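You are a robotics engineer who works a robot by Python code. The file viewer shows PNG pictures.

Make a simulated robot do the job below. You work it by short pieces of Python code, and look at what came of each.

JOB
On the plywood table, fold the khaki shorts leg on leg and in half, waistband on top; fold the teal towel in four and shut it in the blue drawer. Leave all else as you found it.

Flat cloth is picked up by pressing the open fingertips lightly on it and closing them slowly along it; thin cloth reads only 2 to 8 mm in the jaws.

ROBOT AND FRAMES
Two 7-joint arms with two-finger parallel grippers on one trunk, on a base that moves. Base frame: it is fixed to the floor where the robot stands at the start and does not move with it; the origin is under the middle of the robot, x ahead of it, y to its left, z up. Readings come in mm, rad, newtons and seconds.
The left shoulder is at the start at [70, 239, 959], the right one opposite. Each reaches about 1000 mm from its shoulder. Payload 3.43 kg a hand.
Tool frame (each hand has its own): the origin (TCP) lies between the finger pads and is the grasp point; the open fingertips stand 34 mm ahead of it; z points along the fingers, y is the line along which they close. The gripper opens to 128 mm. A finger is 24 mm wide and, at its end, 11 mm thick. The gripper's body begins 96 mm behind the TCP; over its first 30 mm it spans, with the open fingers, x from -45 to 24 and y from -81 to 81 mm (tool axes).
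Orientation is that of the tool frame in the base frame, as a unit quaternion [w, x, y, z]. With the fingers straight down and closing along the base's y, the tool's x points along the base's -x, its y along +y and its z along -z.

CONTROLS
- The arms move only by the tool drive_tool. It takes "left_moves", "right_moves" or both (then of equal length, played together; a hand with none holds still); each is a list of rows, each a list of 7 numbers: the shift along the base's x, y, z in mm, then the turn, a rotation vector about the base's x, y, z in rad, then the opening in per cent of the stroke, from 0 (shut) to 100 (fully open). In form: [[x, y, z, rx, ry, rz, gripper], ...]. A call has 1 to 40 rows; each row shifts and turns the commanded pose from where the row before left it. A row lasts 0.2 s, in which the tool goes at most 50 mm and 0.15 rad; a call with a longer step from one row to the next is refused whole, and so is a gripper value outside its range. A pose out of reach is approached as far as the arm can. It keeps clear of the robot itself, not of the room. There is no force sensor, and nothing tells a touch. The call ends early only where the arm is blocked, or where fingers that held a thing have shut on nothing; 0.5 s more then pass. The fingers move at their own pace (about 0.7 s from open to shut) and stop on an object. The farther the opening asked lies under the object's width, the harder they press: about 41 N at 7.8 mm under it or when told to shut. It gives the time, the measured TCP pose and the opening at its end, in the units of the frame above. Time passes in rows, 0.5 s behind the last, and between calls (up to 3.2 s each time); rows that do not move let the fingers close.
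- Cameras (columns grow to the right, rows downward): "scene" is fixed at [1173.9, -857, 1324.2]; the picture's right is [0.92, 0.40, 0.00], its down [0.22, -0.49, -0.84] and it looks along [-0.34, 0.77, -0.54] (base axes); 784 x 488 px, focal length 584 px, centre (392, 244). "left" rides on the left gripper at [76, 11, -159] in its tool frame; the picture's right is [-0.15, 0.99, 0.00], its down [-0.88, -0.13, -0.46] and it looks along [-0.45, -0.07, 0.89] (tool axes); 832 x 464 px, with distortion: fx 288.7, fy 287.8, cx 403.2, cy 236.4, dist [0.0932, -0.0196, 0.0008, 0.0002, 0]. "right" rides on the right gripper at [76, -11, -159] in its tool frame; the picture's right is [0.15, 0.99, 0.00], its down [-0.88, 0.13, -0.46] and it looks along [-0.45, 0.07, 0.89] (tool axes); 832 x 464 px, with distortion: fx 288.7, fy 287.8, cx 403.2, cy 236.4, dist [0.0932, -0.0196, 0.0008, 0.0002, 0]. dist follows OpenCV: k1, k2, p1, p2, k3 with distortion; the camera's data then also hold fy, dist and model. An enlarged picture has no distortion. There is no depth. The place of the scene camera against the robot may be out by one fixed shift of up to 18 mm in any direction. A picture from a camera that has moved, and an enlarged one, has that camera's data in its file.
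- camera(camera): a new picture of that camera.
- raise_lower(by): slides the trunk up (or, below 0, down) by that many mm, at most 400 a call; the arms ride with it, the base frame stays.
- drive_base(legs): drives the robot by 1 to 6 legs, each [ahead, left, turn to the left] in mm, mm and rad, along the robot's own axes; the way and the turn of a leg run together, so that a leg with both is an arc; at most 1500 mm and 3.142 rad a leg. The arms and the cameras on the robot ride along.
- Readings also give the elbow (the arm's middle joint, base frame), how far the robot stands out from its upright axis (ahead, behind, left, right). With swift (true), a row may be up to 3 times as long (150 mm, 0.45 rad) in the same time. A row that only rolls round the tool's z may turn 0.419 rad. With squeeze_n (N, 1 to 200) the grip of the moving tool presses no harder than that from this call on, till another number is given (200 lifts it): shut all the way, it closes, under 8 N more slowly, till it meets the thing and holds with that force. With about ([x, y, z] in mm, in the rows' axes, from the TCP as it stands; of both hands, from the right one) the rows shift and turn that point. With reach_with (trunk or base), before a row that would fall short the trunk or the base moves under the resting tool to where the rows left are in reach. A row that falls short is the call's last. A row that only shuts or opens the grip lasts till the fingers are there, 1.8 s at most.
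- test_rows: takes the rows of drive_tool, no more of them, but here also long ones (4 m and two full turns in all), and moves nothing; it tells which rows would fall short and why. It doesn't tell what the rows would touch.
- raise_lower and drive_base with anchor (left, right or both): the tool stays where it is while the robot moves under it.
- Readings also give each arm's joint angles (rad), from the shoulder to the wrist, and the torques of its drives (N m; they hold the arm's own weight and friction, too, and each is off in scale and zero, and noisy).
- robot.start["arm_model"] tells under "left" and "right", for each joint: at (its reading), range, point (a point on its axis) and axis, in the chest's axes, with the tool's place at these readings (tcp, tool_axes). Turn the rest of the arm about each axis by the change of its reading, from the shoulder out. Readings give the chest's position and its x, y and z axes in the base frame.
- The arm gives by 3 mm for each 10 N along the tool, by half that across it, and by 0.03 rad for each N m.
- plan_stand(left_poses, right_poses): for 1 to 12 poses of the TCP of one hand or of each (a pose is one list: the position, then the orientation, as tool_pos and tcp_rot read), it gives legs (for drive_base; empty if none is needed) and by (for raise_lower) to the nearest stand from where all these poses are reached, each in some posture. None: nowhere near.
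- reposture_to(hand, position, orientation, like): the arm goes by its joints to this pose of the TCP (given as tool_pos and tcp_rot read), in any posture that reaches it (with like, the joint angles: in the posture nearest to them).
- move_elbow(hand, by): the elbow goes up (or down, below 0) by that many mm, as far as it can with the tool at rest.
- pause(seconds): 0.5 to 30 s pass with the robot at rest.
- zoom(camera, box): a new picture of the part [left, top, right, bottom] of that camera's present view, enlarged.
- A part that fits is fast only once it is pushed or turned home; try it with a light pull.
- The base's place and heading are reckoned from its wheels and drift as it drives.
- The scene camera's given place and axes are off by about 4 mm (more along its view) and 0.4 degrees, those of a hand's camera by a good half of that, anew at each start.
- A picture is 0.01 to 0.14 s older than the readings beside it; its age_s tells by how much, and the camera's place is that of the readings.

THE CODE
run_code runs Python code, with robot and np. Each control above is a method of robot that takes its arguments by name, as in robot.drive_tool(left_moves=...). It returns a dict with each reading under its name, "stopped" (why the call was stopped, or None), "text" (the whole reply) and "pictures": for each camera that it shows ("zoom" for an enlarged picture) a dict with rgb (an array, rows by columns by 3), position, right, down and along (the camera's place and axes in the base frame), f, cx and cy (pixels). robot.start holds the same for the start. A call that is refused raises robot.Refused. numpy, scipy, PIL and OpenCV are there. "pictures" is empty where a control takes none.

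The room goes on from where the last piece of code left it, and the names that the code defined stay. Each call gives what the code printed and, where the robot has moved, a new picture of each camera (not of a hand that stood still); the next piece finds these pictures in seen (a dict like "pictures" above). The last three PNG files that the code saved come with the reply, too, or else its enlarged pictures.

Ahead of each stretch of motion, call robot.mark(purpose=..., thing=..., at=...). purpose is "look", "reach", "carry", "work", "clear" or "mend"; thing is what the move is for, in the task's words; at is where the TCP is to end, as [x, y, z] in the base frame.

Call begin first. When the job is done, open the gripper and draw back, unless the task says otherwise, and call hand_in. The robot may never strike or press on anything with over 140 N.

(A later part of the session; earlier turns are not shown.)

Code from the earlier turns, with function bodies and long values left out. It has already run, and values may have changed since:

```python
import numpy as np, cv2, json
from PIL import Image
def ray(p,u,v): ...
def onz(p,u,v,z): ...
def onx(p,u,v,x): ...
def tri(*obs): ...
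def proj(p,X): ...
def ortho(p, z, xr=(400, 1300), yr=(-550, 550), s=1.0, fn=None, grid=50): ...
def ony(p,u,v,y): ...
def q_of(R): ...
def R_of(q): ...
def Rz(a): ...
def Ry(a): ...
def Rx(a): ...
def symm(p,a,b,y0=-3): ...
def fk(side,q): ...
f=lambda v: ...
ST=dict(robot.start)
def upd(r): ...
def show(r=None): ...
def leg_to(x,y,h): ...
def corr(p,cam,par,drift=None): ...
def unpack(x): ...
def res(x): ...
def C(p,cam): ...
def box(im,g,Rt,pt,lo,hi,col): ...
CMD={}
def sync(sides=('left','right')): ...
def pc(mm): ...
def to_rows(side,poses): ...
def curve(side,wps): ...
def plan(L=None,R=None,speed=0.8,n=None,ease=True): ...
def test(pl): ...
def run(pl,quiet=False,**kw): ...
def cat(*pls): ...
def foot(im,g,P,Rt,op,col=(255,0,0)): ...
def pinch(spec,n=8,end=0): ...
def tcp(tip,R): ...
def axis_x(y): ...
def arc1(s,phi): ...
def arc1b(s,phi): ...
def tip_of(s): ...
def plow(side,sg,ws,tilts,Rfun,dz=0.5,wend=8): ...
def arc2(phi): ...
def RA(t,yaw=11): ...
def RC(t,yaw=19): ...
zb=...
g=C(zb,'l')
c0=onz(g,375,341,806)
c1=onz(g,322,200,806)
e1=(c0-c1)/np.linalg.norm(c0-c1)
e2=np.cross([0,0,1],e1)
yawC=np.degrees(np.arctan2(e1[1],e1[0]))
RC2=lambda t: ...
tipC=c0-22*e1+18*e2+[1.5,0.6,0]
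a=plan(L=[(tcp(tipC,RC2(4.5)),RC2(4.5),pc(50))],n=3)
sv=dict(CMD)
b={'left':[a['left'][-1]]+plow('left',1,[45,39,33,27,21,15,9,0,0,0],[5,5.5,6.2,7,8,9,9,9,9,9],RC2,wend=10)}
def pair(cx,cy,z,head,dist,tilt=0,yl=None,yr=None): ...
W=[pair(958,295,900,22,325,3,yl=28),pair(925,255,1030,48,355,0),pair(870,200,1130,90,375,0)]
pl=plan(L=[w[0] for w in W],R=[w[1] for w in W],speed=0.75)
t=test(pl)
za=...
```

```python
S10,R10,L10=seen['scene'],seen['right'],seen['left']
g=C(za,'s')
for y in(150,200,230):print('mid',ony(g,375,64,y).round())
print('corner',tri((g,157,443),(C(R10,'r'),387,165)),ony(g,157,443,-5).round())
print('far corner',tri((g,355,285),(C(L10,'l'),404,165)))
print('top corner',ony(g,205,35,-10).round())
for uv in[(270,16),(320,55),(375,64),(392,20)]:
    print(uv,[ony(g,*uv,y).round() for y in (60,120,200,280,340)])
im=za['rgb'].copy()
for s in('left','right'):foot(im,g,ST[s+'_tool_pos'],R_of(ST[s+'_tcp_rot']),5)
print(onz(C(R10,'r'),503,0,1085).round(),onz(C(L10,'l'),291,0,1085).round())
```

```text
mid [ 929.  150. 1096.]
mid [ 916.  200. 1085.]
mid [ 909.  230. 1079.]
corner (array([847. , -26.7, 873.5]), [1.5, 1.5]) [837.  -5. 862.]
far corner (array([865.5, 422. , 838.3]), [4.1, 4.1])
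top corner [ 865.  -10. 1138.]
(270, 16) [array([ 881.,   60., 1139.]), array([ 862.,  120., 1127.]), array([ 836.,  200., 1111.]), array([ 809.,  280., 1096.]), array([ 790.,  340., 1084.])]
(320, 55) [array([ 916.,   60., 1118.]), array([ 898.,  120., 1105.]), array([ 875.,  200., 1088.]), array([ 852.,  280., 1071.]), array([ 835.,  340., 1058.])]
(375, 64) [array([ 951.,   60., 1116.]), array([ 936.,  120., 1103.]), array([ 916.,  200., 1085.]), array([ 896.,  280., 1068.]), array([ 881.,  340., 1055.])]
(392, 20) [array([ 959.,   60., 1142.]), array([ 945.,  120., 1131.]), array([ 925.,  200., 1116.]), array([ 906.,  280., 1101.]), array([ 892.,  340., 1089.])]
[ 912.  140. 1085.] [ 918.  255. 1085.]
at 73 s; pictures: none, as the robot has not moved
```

```python
W=[pair(862,195,1085,90,400),pair(915,195,1025,90,403),pair(1000,195,940,90,403),pair(1080,195,872,90,403)]
pl=plan(L=[w[0] for w in W],R=[w[1] for w in W],speed=0.65)
t=test(pl)
robot.mark(purpose='work',thing='teal towel',at=[1080,-6,906])
if 'every row' in t['text']:
    r=run(pl)
    za=robot.zoom(camera='scene',box=[380,100,660,275])['pictures']['zoom']
```

```text
12 rows: every row is in reach
left at [1078.2, 395.0, 906.4] err [-1.8 -1.5  0.4] [ 0.001  0.004 -0.003] open 4.8 q [1.908, 0.445, -2.161, 1.133, 2.042, -1.328, 2.11] tq [29.88, -2.32, 8.64, -3.49, 0.11, 0.16, 0.33]
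right at [1079.4, -8.6, 906.1] err [-0.6 -2.1  0.1] [ 0.004 -0.001  0.003] open 4.3 q [1.719, 0.335, -1.742, 1.087, -1.393, 1.522, -0.843] tq [27.0, -0.14, 8.08, -2.41, 0.15, -0.17, -0.09]
at 80 s; pictures: scene, right, left, 138_zoom.png
```

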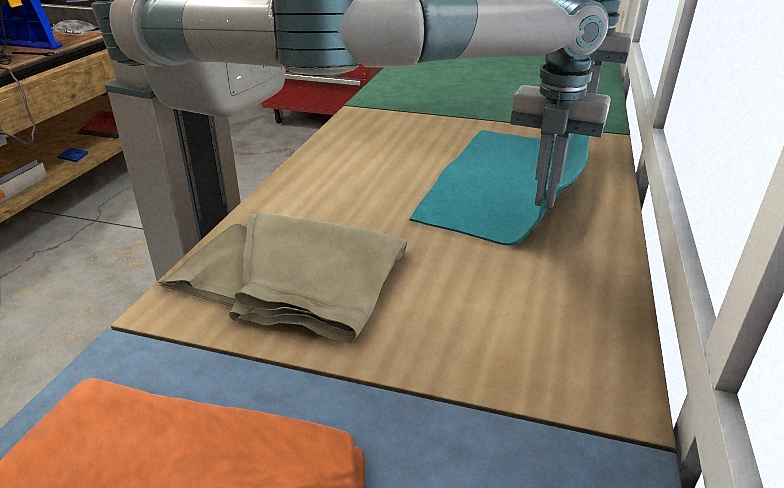

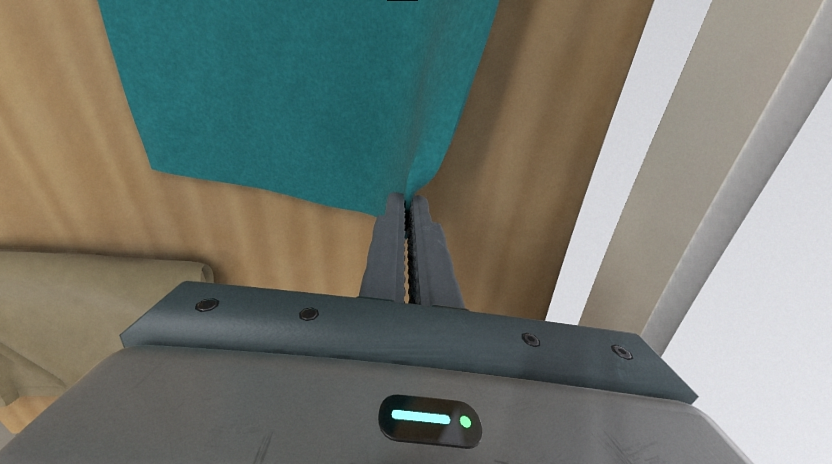

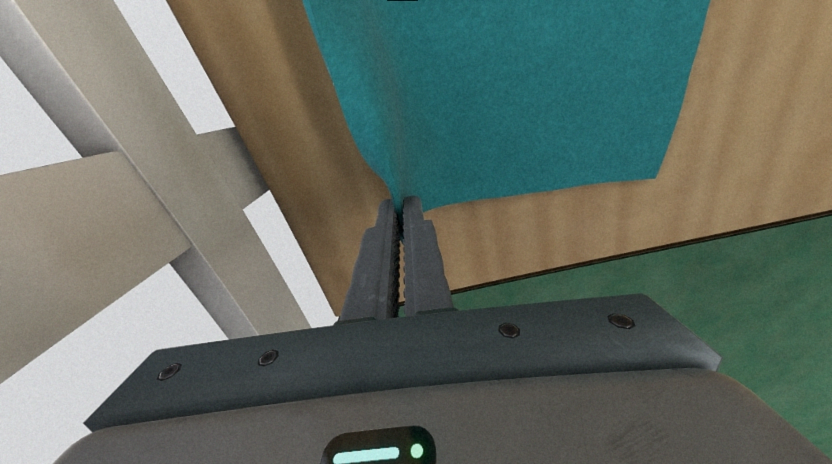

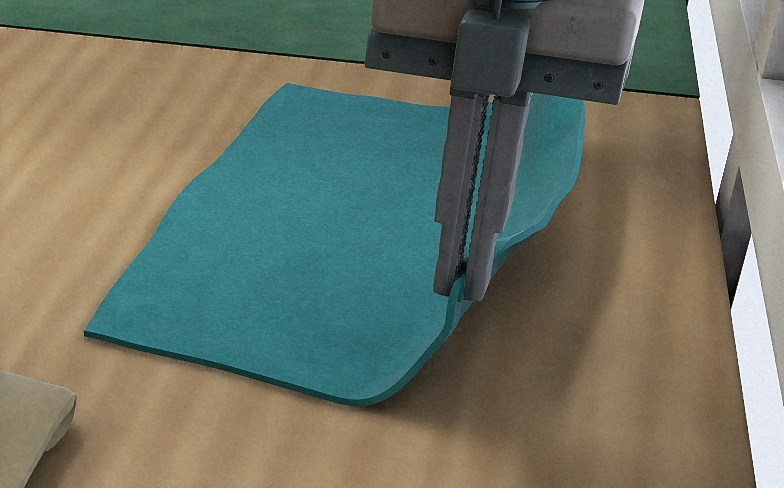

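```python
S11,R11,L11=seen['scene'],seen['right'],seen['left']
g=C(za,'s')
cR=onz(C(R11,'r'),152,169,806);cL=onz(C(L11,'l'),656,178,806);print(cR.round(1),cL.round(1),np.linalg.norm(cR-cL))
print('scene',[onz(g,*uv,806).round() for uv in[(83,332),(140,255),(187,187),(225,150),(288,84),(340,398)]])
print('R edge',[onz(C(R11,'r'),*uv,806).round() for uv in[(98,0),(125,85),(260,189),(330,206)]])
print('L edge',[onz(C(L11,'l'),*uv,806).round() for uv in[(710,0),(685,100),(560,190),(470,201)]])
print('side edge at y=-30',[ony(g,*uv,-31).round() for uv in[(83,335),(340,401),(375,402),(410,378),(445,330),(458,280)]])
a=ortho(g,806,xr=(780,1200),yr=(-100,500),s=1.5,fn='o1.png')
```

```text
[862.  -33.1 806. ] [858.1 426.3 806. ] 459.4282707928376
scene [array([859., -31., 806.]), array([855.,  80., 806.]), array([849., 195., 806.]), array([854., 269., 806.]), array([860., 419., 806.]), array([1024.,  -41.,  806.])]
R edge [array([857.,  81., 806.]), array([859.,  31., 806.]), array([949., -37., 806.]), array([1012.,  -44.,  806.])]
L edge [array([856., 305., 806.]), array([853., 366., 806.]), array([936., 424., 806.]), array([1016.,  422.,  806.])]
side edge at y=-30 [array([859., -31., 804.]), array([1022.,  -31.,  798.]), array([1042.,  -31.,  802.]), array([1060.,  -31.,  823.]), array([1075.,  -31.,  859.]), array([1078.,  -31.,  891.])]
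at 80 s; pictures: o1.png
```

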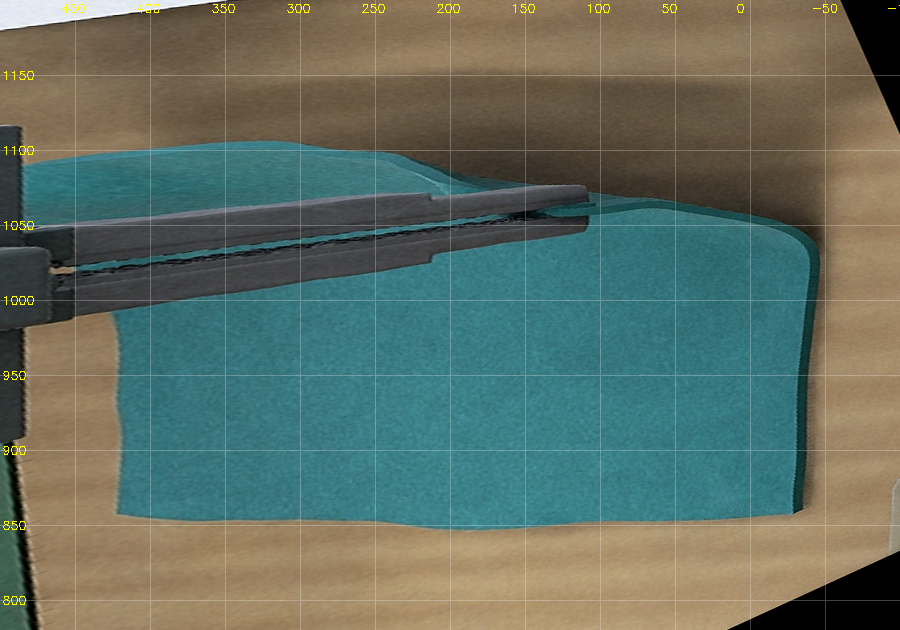

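```python
def arc3(phi):
    a=np.radians(phi);f=(phi-42)/138
    r=100+9*min(1,2*f)
    return pair(1004+r*np.cos(a),195+3*f,806+r*np.sin(a)+22*max(0,2*f-1),90,403+11*min(1,2*f),-40*min(1,f*1.1))
ph=[48,60,74,88,102,116,130,144,157,168,176,180]
W=[arc3(a) for a in ph];pl={'left':[w[0] for w in W],'right':[w[1] for w in W]}
t=test(pl)
robot.mark(purpose='work',thing='teal towel',at=[float(v) for v in W[-1][1][0]])
if 'every row' in t['text']:
    r=run(pl)
    za=robot.zoom(camera='scene',box=[360,100,640,275])['pictures']['zoom']
```

```text
12 rows: every row is in reach
left at [871.5, 404.2, 854.6] err [-1.6 -0.8  0.6] [-0.003  0.007  0.004] open 4.6 q [1.328, 1.033, -1.501, 2.452, 0.696, -1.48, 3.025] tq [17.5, 2.16, 9.21, 1.65, -0.63, 0.19, 0.1]
right at [871.9, -10.4, 854.0] err [-1.2 -1.4 -0. ] [-0.001  0.004  0.006] open 4.2 q [1.703, 0.649, -1.955, 2.416, -2.417, 1.475, 0.325] tq [18.62, -0.43, 7.92, -0.25, -0.44, 0.05, -0.07]
at 84 s; pictures: scene, right, left, 142_zoom.png
```

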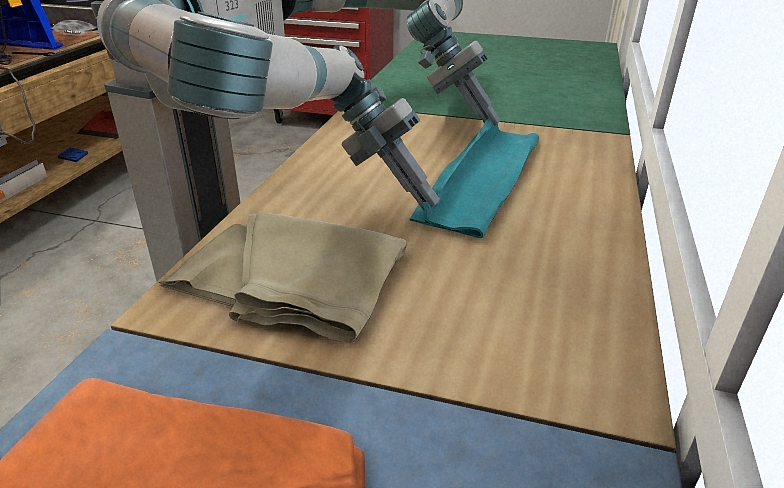

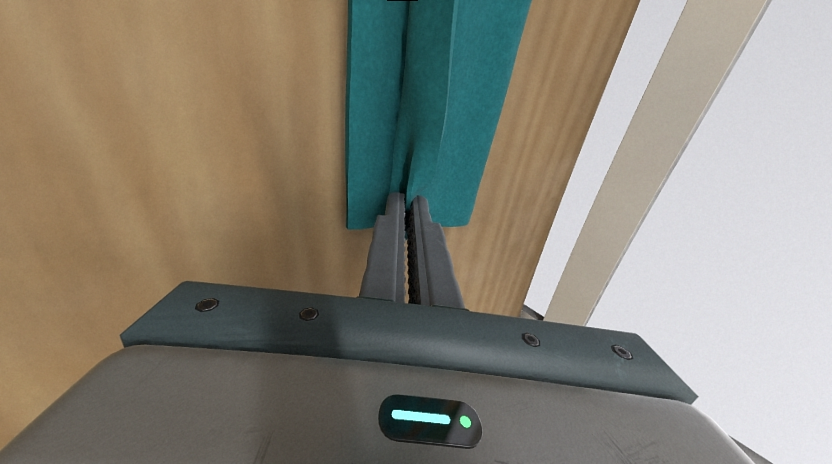

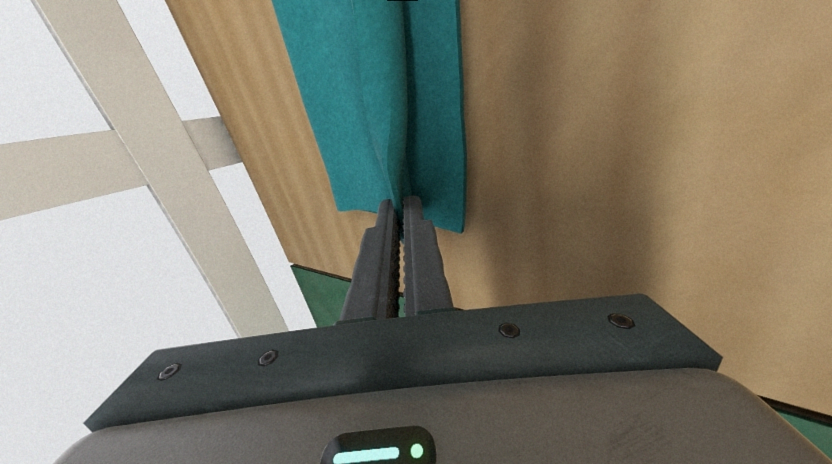

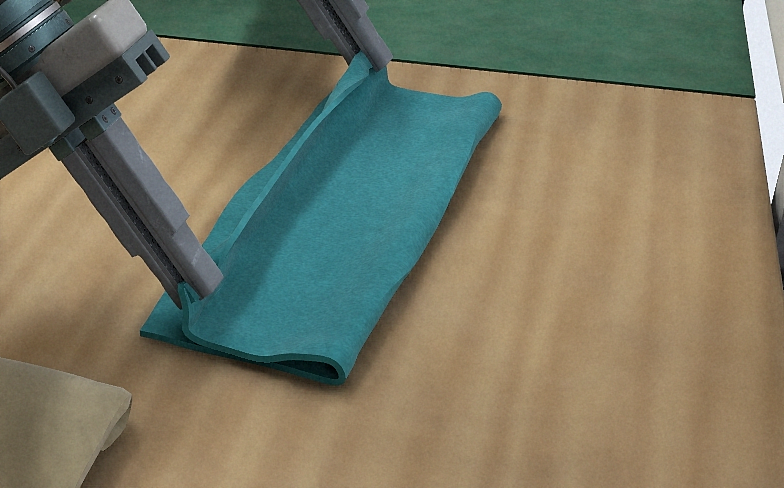

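```python
out={}
for s,Rf in(('left',RC),('right',RA)):
    t1=tip_of(s);rows=[]
    for k,(tilt,op,bk) in enumerate([(35,8,4),(28,22,6),(21,38,9),(14,54,13),(8,62,20),(5,62,26)]):
        R=Rf(-tilt,90)
        tp=t1+[-(op/2)*0.8*np.cos(np.radians(tilt))-bk,0,0];tp[2]=max(826,816+(op/2+11)*np.sin(np.radians(tilt)))
        rows.append((tcp(tp,R),R,pc(op)))
    out[s]=rows
t=test(out)
if 'every row' in t['text']:
    r=run(out)
    za=robot.zoom(camera='scene',box=[360,100,640,275])['pictures']['zoom']
```

```text
6 rows: every row is in reach
left at [840.5, 403.8, 861.1] err [-0.8 -1.2  1.2] [-0.001  0.001 -0.004] open 61.8 q [1.398, 0.937, -1.346, 2.166, 1.449, -1.667, 2.779] tq [19.48, 2.27, 10.41, -0.18, -0.1, 0.25, 0.23]
right at [840.2, -11.2, 859.3] err [-1.1 -2.2 -0.6] [-0.003 -0.003  0.004] open 62.2 q [1.796, 0.649, -1.862, 2.138, -1.597, 1.339, -0.101] tq [19.33, -0.43, 8.5, -1.71, 0.01, -0.29, -0.05]
at 86 s; pictures: scene, right, left, 146_zoom.png
```

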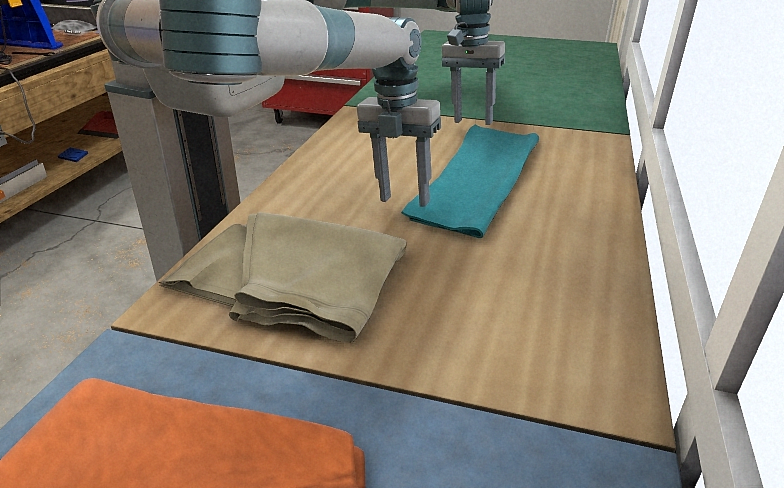

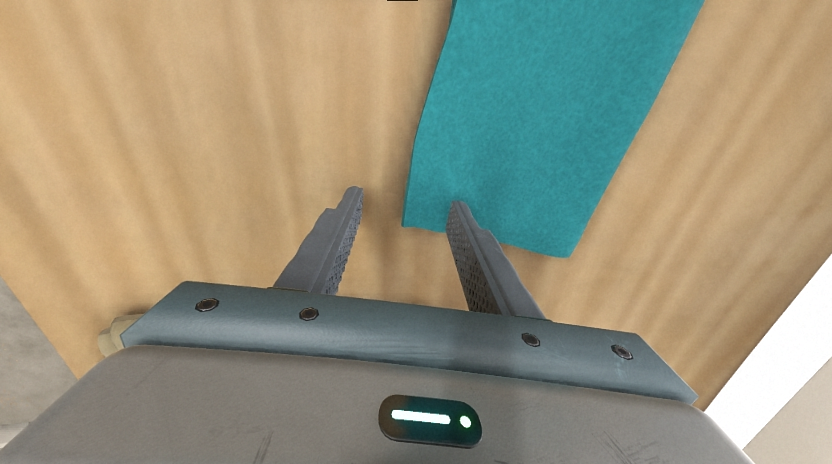

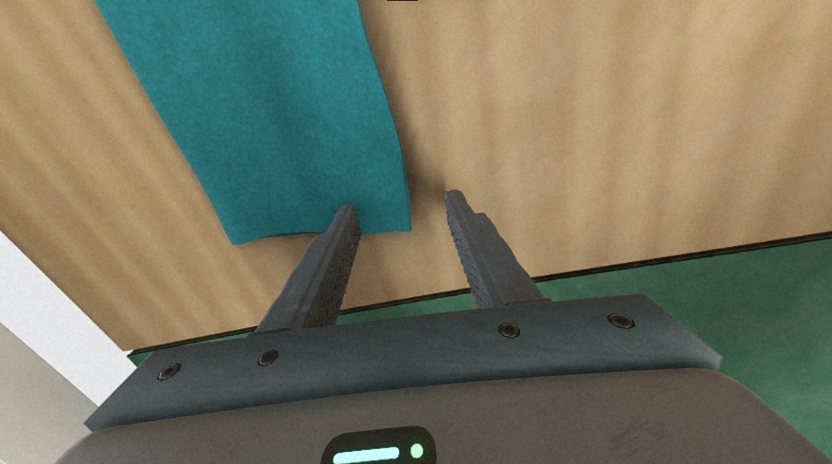

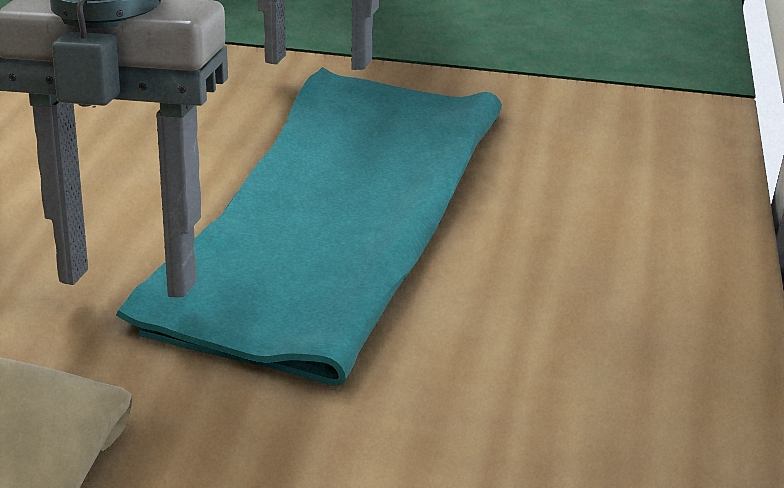

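```python
S12,R12,L12=seen['scene'],seen['right'],seen['left']
g=C(za,'s')
print('R top corner',tri((g,116,315),(C(R12,'r'),402,226)),'R fold end',tri((g,345,375),(C(R12,'r'),570,257)))
print('L top corner',tri((g,321,69),(C(L12,'l'),411,231)),'L fold end',tri((g,500,103),(C(L12,'l'),233,245)))
print('R low corner',onz(g,140,333,804).round())
a=ortho(g,812,xr=(780,1080),yr=(-100,500),s=1.8,fn='o1.png')
```

```text
R top corner (array([844.4, -31.8, 815.2]), [0.8, 0.8]) R fold end (array([993.7, -45.3, 816.7]), [0.0, 0.0])
L top corner (array([838.9, 426.7, 813.6]), [1.5, 1.5]) L fold end (array([990.1, 424.1, 810.8]), [2.2, 2.2])
R low corner [859. -29. 804.]
at 86 s; pictures: o1.png
```

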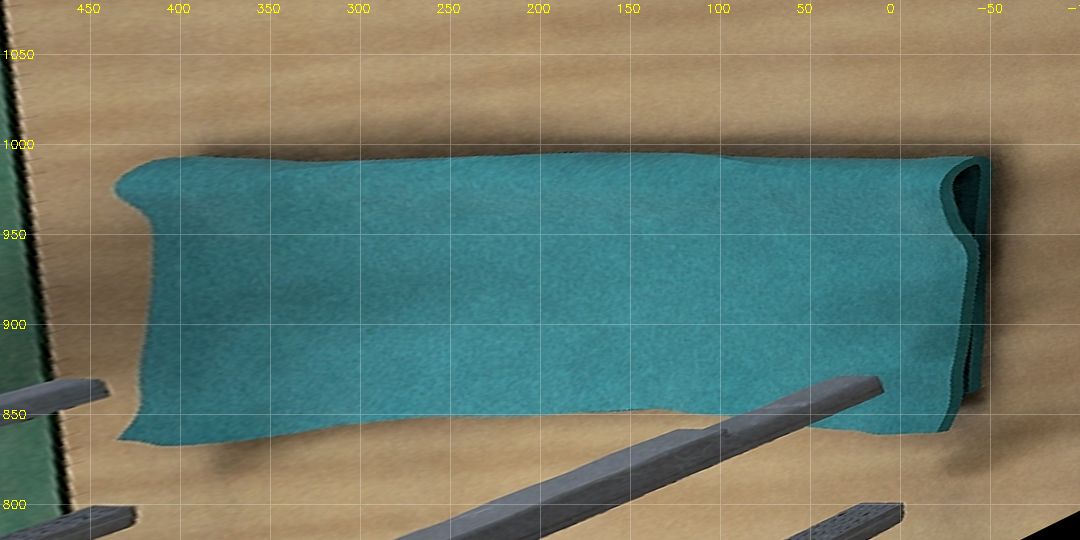

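```python
RE=lambda t:RC(t,-3)
pL=CMD['left'][0];pR=CMD['right'][0]
pl=plan(L=[(pL+[0,-10,55],RC(-3,85),pc(62)),([890,190,935],RC(2,42),pc(62)),(tcp([919,-14,850],RE(5)),RE(5),pc(62))],
        R=[(pR+[0,-10,55],RA(-5,90),pc(62)),([815,-250,985],RA(-22,93),pc(62)),([790,-400,1000],RA(-35,97),pc(62))])
t=test(pl)
robot.mark(purpose='reach',thing='teal towel',at=[919,-16,837])
if 'every row' in t['text']:
    r=run(pl)
    zb=robot.zoom(camera='left',box=[250,60,560,290])['pictures']['zoom']
    PC=tcp([919,-16,803],RE(5))
    im=zb['rgb'].copy();foot(im,C(zb,'l'),PC,RE(5),62);Image.fromarray(im).save('zl.png')
```

```text
16 rows: every row is in reach
left at [918.1, -19.2, 884.9] err [-0.7 -2.2  1. ] [ 0.003  0.004 -0.001] open 61.8 q [1.578, -0.147, -1.508, 1.206, 1.531, -1.716, 1.3] tq [27.76, 0.28, 9.92, 0.24, 0.05, 0.06, 0.13]
right at [788.8, -401.9, 999.6] err [-1.2 -1.9 -0.4] [ 0.004 -0.001  0.001] open 62.2 q [2.054, 1.742, -1.677, 2.169, -1.616, 1.337, -1.253] tq [4.58, -8.73, 9.08, -1.42, 0.02, -0.74, -0.01]
at 90 s; pictures: scene, right, left, zl.png
```

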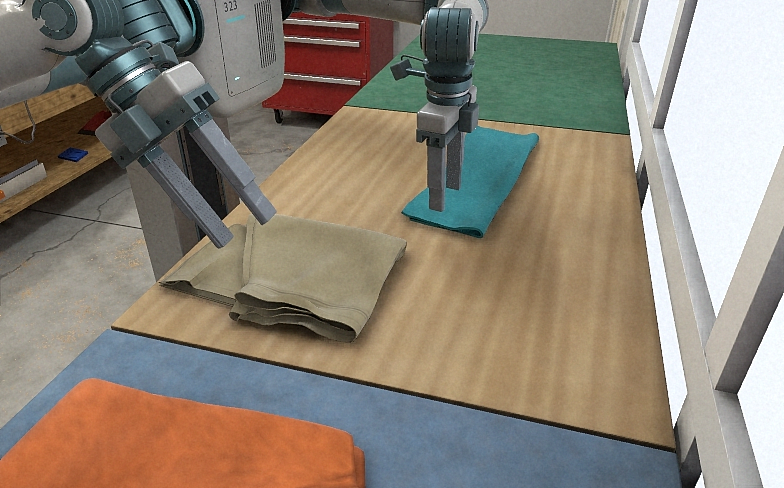

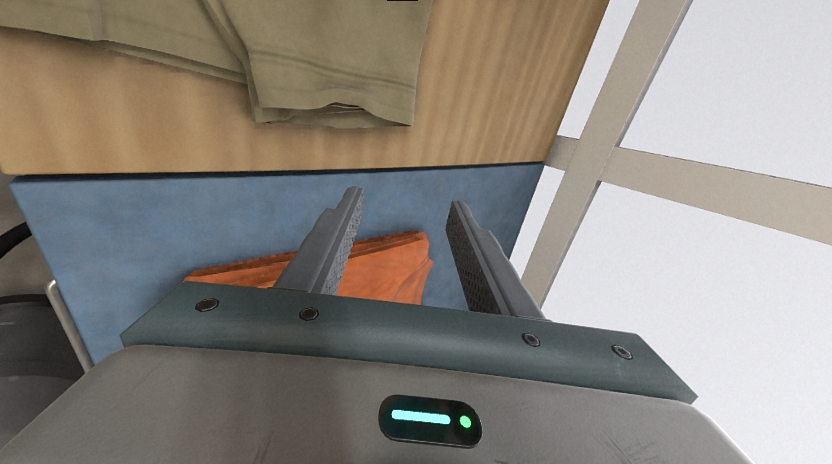

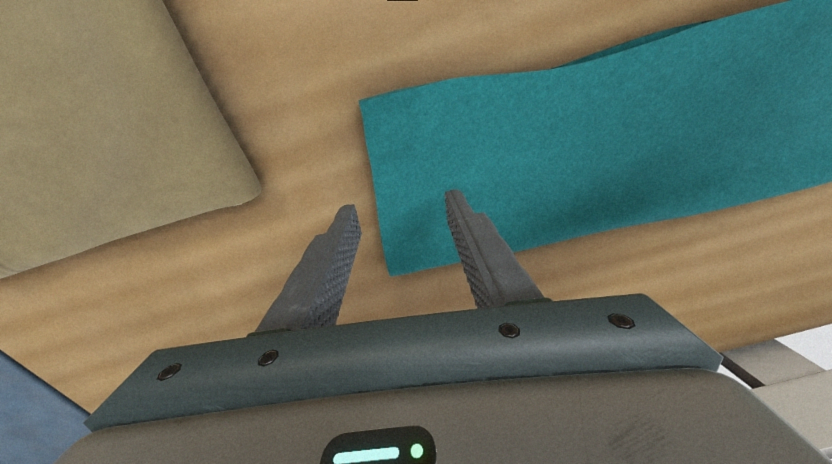

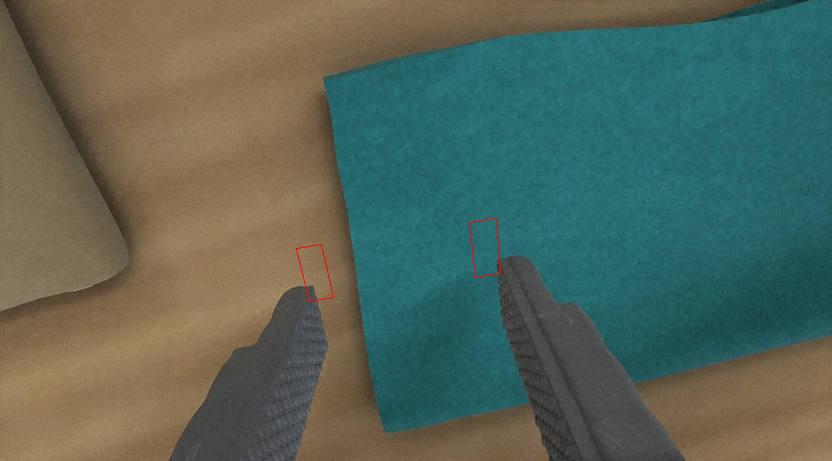

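```python
a=plan(L=[(tcp([920,-9,802],RE(5)),RE(5),pc(62))],n=3)
sv=dict(CMD);CMD['left']=a['left'][-1]
b={'left':[a['left'][-1]]+plow('left',1,[56,49,42,35,28,21,14,0,0,0],[5.5,6.2,7,8,9.5,11,13,13,13,13],RE,wend=14)}
CMD.update(sv)
r=run(cat(a,b))
za=robot.zoom(camera='scene',box=[380,170,520,257])['pictures']['zoom']
```

```text
left at [920.5, 4.7, 838.2] err [-0.4 -2.7  1.4] [ 0.006  0.008 -0.003] open 7.8 q [1.531, -0.173, -1.588, 1.164, 1.478, -1.766, 1.281] tq [25.34, -0.33, 8.65, -0.2, -0.01, -0.07, 0.11]
at 94 s; pictures: scene, left, 153_zoom.png
```

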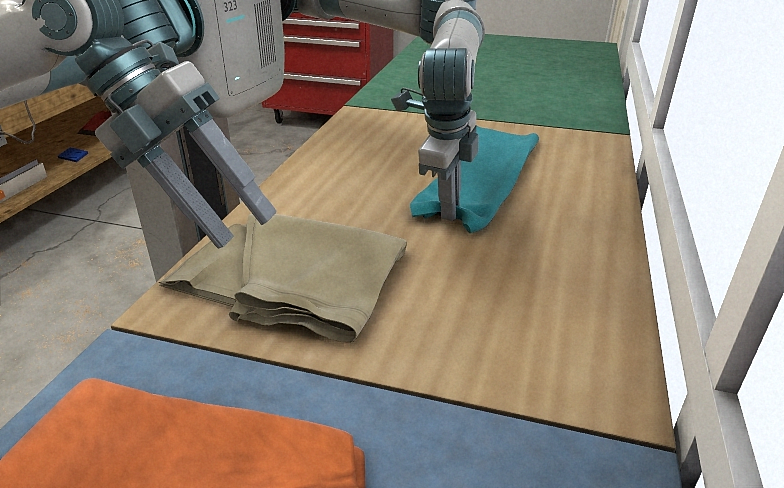

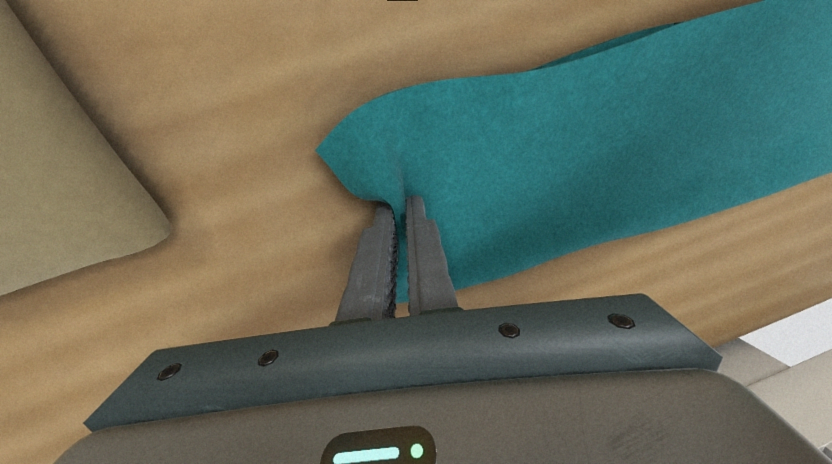

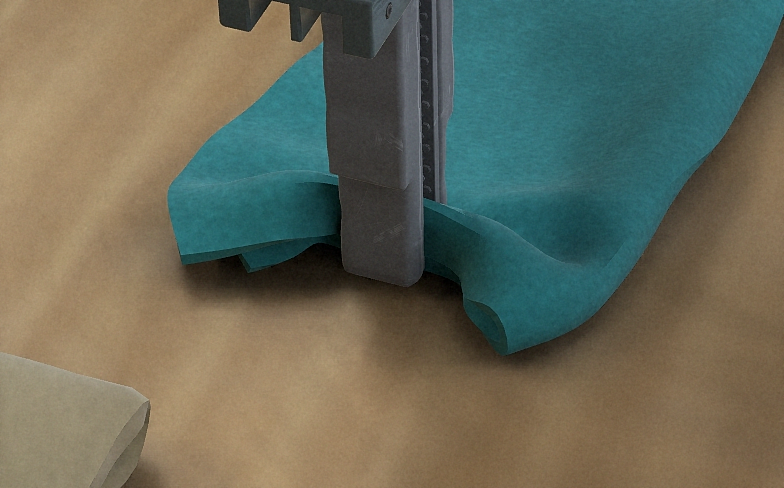

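```python
t0=tip_of('left')+[0,0,1.4];yend=368;yc=(t0[1]+yend)/2;r0=(yend-t0[1])/2
def arc4(phi):
    a=np.radians(phi);f=(1-np.cos(a))/2;r=r0*(1-0.07*np.sin(a))
    tip=np.array([t0[0]-3*f,yc-r*np.cos(a),t0[2]+r*np.sin(a)+34*f])
    R=RC(13-58*min(1,phi/168),-3+3*f)
    return tcp(tip,R),R,0.
ph=[4,12,23,35,47,59,71,83,95,107,119,131,143,154,164,172,177,180]
pl={'left':[arc4(a) for a in ph]};t=test(pl)
robot.mark(purpose='work',thing='teal towel',at=[float(v) for v in arc4(180)[0]])
if 'every row' in t['text']:
    r=run(pl)
    za=robot.zoom(camera='scene',box=[410,85,580,191])['pictures']['zoom']
```

```text
18 rows: every row is in reach
left at [917.5, 390.7, 864.2] err [-0.8 -1.3  1.1] [ 0.008  0.001 -0.003] open 6.9 q [1.049, 0.993, -0.988, 1.71, 1.953, -1.283, 0.572] tq [19.97, 6.72, 11.29, 1.26, 0.68, 0.62, 0.14]
at 98 s; pictures: scene, left, 157_zoom.png
```

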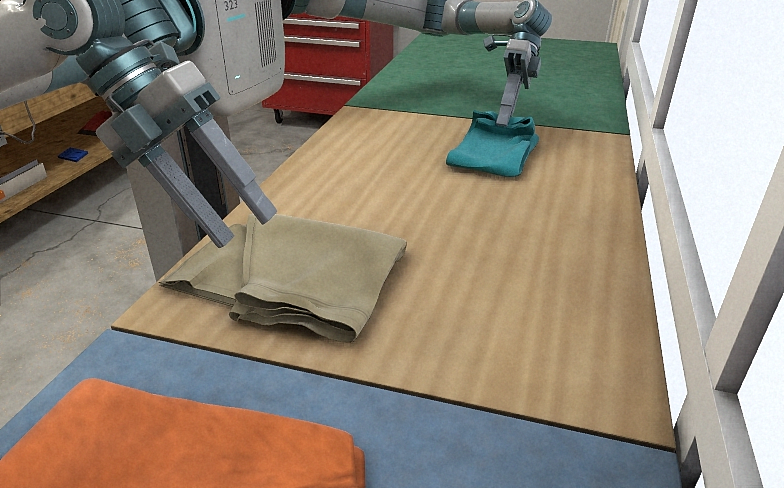

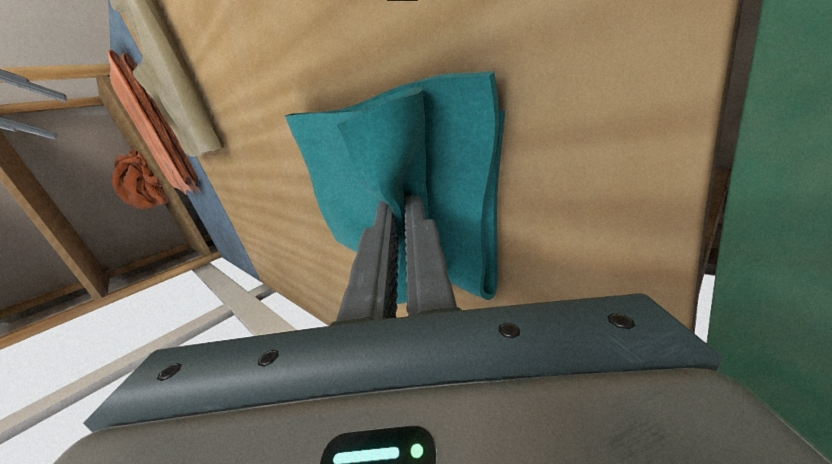

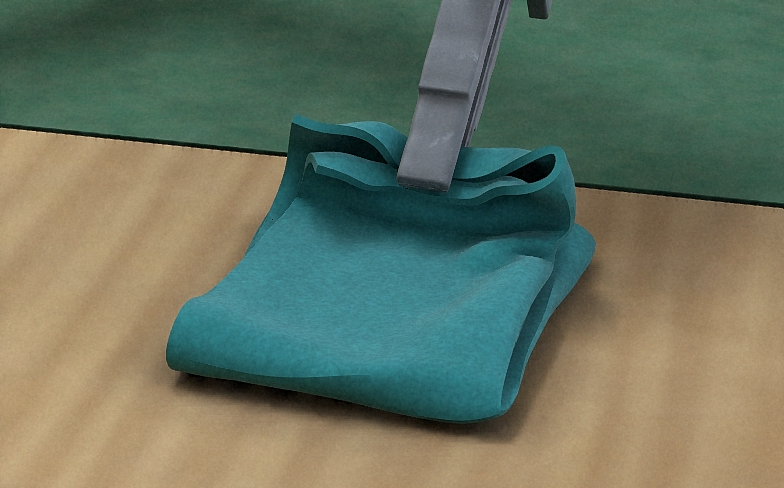

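```python
R=CMD['left'][1];tip=tip_of('left')+[0,-4,-3]
F=tip+4*R[:,1];print(R[:,1],F)
rows=[(F-34*R[:,2]-w/2*R[:,1],R,pc(w)) for w in (18,34,50,64,70)]
pl={'left':rows};t=test(pl)
if 'every row' in t['text']:
    r=run(pl)
    za=robot.zoom(camera='scene',box=[410,85,580,191])['pictures']['zoom']
```

```text
[ 0.      0.7071 -0.7071] [918.2593 366.8284 833.1987]
5 rows: every row is in reach
left at [917.5, 365.0, 882.2] err [-0.8 -1.1  0.2] [ 0.006  0.001 -0.003] open 70.1 q [1.08, 0.962, -0.988, 1.745, 1.934, -1.281, 0.653] tq [20.22, 6.99, 10.89, 1.21, 0.74, 0.45, 0.14]
at 104 s; pictures: scene, left, 161_zoom.png
```

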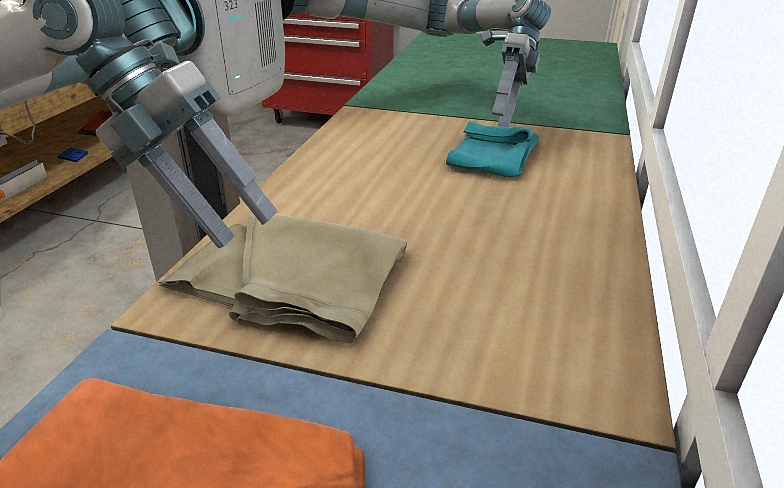

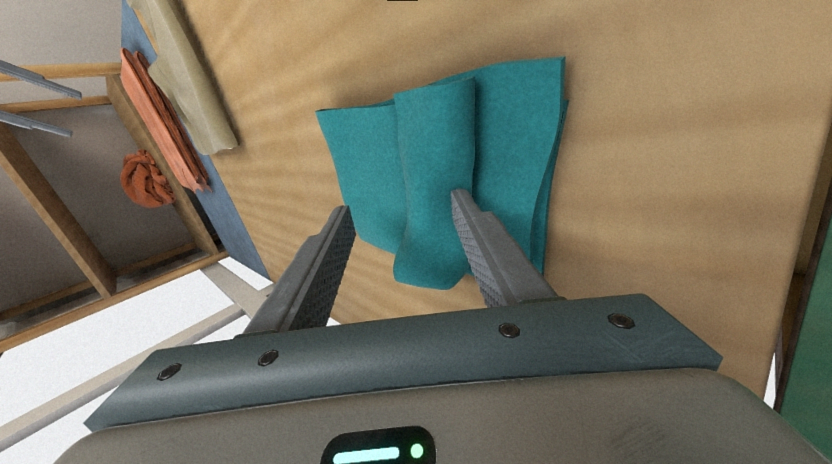

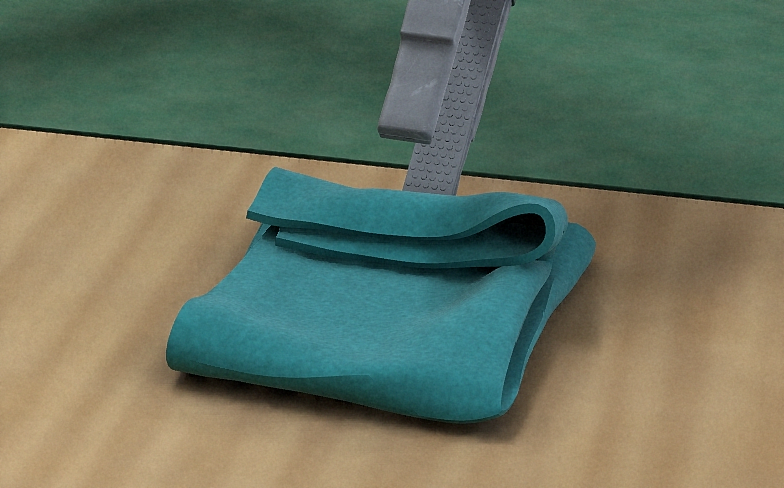

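```python
L13=seen['left'];g=C(za,'s')
zb=robot.zoom(camera='left',box=[290,40,600,310])['pictures']['zoom']
gl=C(L13,'l')
print('flap near corner',tri((g,247,212),(gl,394,94)))
print('flap far',tri((g,560,225),(gl,398,281)))
print('U near corner',tri((g,172,325),(gl,317,111)))
print('roll near',tri((g,276,168),(gl,474,80)))
for uv in[(400,234),(400,263),(400,275)]:print(uv,onx(g,*uv,918).round())
print('low end',onz(gl,565,58,812).round(),onz(gl,550,200,812).round(),onz(gl,553,205,803).round(),'roll crest',onx(gl,473,170,905).round(),'edge',onx(gl,406,200,918).round())
```

```text
flap near corner (array([842.6, 326.1, 834.2]), [1.6, 1.6])
flap far (array([989.1, 319.3, 855. ]), [0.4, 0.4])
U near corner (array([847.3, 206.2, 825.5]), [2.1, 2.1])
roll near (array([840.2, 387.3, 834.2]), [3.7, 3.7])
(400, 234) [918. 313. 841.]
(400, 263) [918. 320. 824.]
(400, 275) [918. 323. 817.]
low end [842. 424. 812.] [914. 424. 812.] [921. 422. 803.] roll crest [905. 359. 793.] edge [918. 327. 838.]
at 104 s; pictures: 163_zoom.png
```

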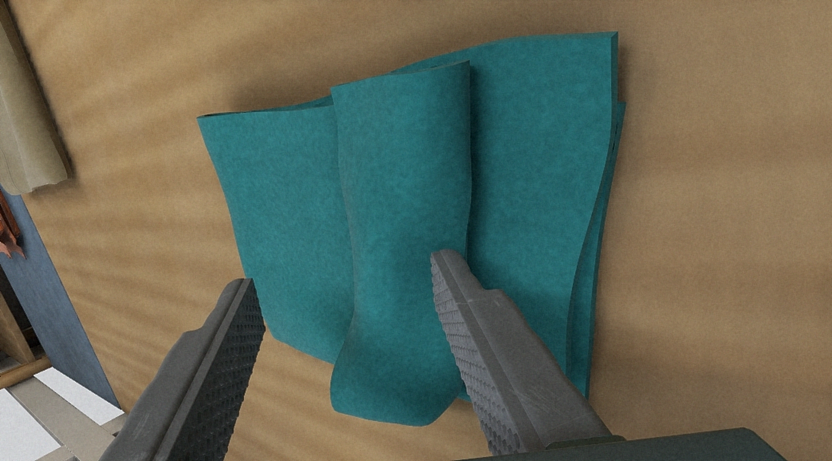

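```python
def by_inner(y,z,t,w,x=918.8):
    R=RC(t,0);F=np.array([x,y+1.2,z]);return (F-34*R[:,2]+w/2*R[:,1],R,pc(w))
W=[by_inner(316,893,-37,70),by_inner(313,893,-29,72),by_inner(310,888,-21,76),by_inner(307,880,-13,80),by_inner(305,868,-5,84),by_inner(304,853,3,86),by_inner(304,836,10,86),
   by_inner(306,823,15,86),by_inner(318,822,17,86),by_inner(333,823,18,86),by_inner(350,828,18,86),by_inner(368,838,17,86),by_inner(388,847,14,86),by_inner(408,851,10,86),by_inner(426,851,6,86),by_inner(438,853,3,86)]
pl={'left':W};print(np.abs(np.array(to_rows('left',W))).max(0));t=test(pl)
robot.mark(purpose='mend',thing='teal towel',at=[float(v) for v in W[-1][0]])
if 'every row' in t['text']:
    r=run(pl)
    za=robot.zoom(camera='scene',box=[410,85,580,191])['pictures']['zoom']
```

```text
[ 0.5407 22.9453 17.101   0.1396  0.      0.     67.1875]
16 rows: every row is in reach
left at [918.3, 479.4, 890.0] err [-0.5 -1.   0.8] [ 0.004  0.002 -0.004] open 87.0 q [1.676, 0.932, -1.644, 1.803, 1.599, -1.609, 0.871] tq [21.89, -1.38, 11.61, -1.62, 0.05, 0.15, 0.06]
at 108 s; pictures: scene, left, 166_zoom.png
```

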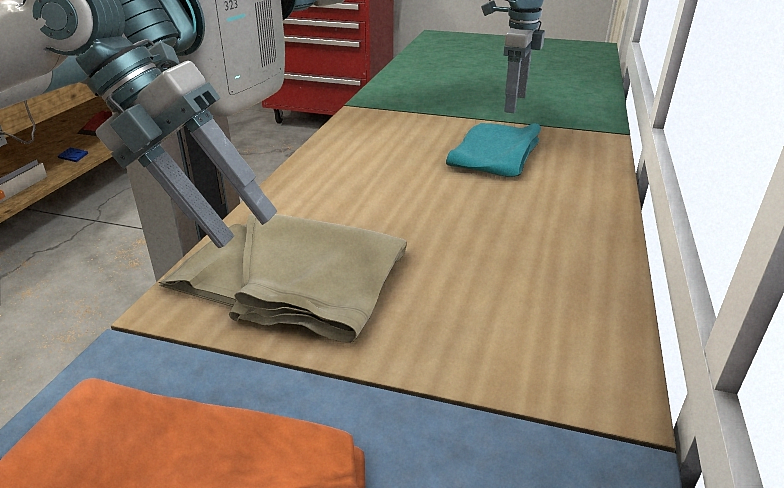

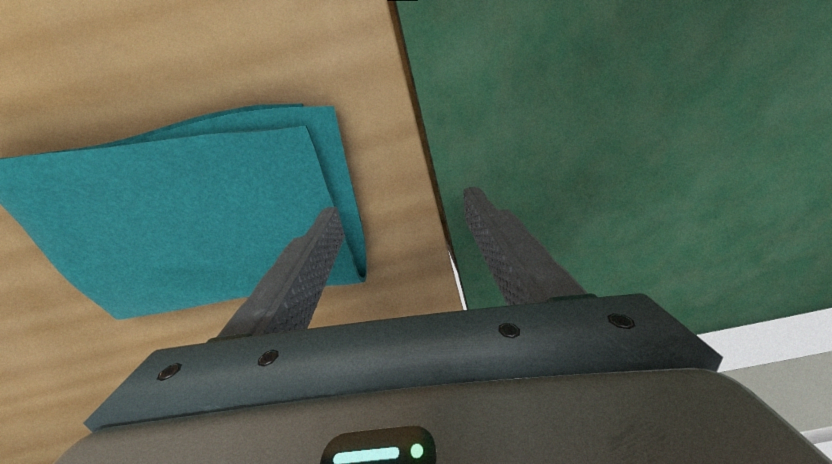

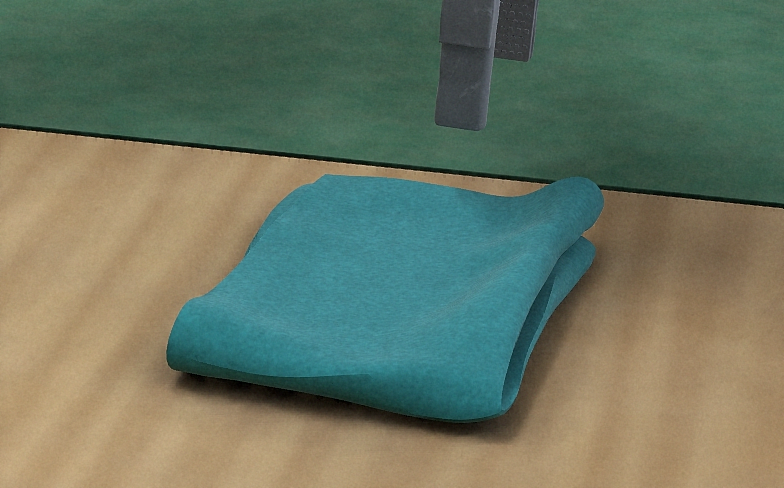

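```python
L14=seen['left'];g=C(za,'s');gl=C(L14,'l')
zb=robot.zoom(camera='left',box=[150,70,470,330])['pictures']['zoom']
print('2nd layer corner',tri((g,326,175),(gl,335,107)))
print('far end',tri((g,603,198),(gl,366,281)))
print('top corner',onz(gl,307,127,820).round(),'top edge',onz(gl,330,195,820).round(),'2nd edge',onz(gl,352,195,815).round(),'3rd corner',onz(gl,303,105,812).round())
print('U far',tri((g,508,400),(gl,118,319)))
a=ortho(gl,818,xr=(800,1040),yr=(160,500),s=2.5,fn='o1.png')
Image.fromarray(zb['rgb']).save('zl.png')
```

```text
2nd layer corner (array([847.1, 446. , 811.9]), [0.4, 0.4])
far end (array([990.2, 438.5, 826.3]), [2.3, 2.3])
top corner [857. 424. 820.] top edge [909. 427. 820.] 2nd edge [913. 443. 815.] 3rd corner [843. 424. 812.]
U far (array([995. , 211.4, 816.5]), [0.2, 0.2])
at 108 s; pictures: o1.png, zl.png
```

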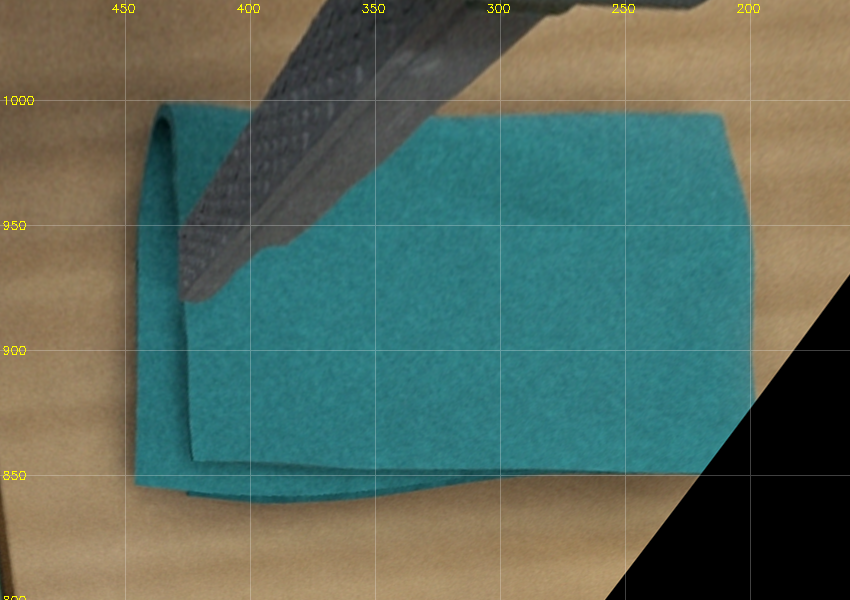

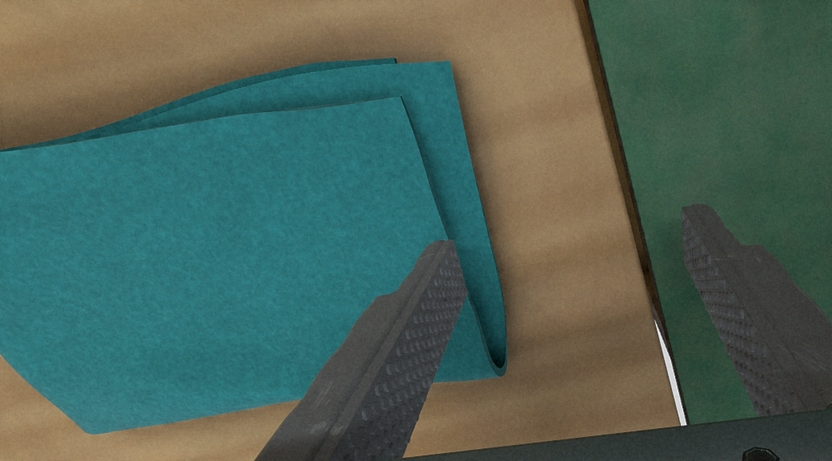

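```python
RP=lambda t:RC(-t,0)
a=plan(L=[(tcp([919,425,852],RP(4)),RP(4),pc(84)),(tcp([919,412,830],RP(7)),RP(7),pc(84)),(tcp([919,411,804.5],RP(7)),RP(7),pc(84))],n=6)
sv=dict(CMD);CMD['left']=a['left'][-1]
ws=[77,70,63,56,49,42,35,28,21,12,0,0,0]
tl=[min(22,np.degrees(np.arcsin(11/(max(w,18)+8)))) for w in ws]
b={'left':[a['left'][-1]]+plow('left',-1,ws,tl,RP,wend=18)}
CMD.update(sv)
pl=cat(a,b);t=test(pl)
robot.mark(purpose='reach',thing='teal towel',at=[float(v) for v in pl['left'][-1][0]])
if 'every row' in t['text']:
    r=run(pl)
    za=robot.zoom(camera='scene',box=[410,85,580,191])['pictures']['zoom']
    zb=robot.zoom(camera='left',box=[250,70,560,300])['pictures']['zoom']
```

```text
20 rows: every row is in reach
left at [918.4, 390.9, 840.9] err [-0.6  0.5  2.6] [0.002 0.    0.002] open 17.6 q [1.466, 0.951, -1.524, 1.792, 1.765, -1.264, 0.803] tq [18.67, 0.72, 9.65, 1.18, 0.11, 0.41, 0.28]
at 112 s; pictures: scene, left, 171_zoom.png, 172_zoom.png
```

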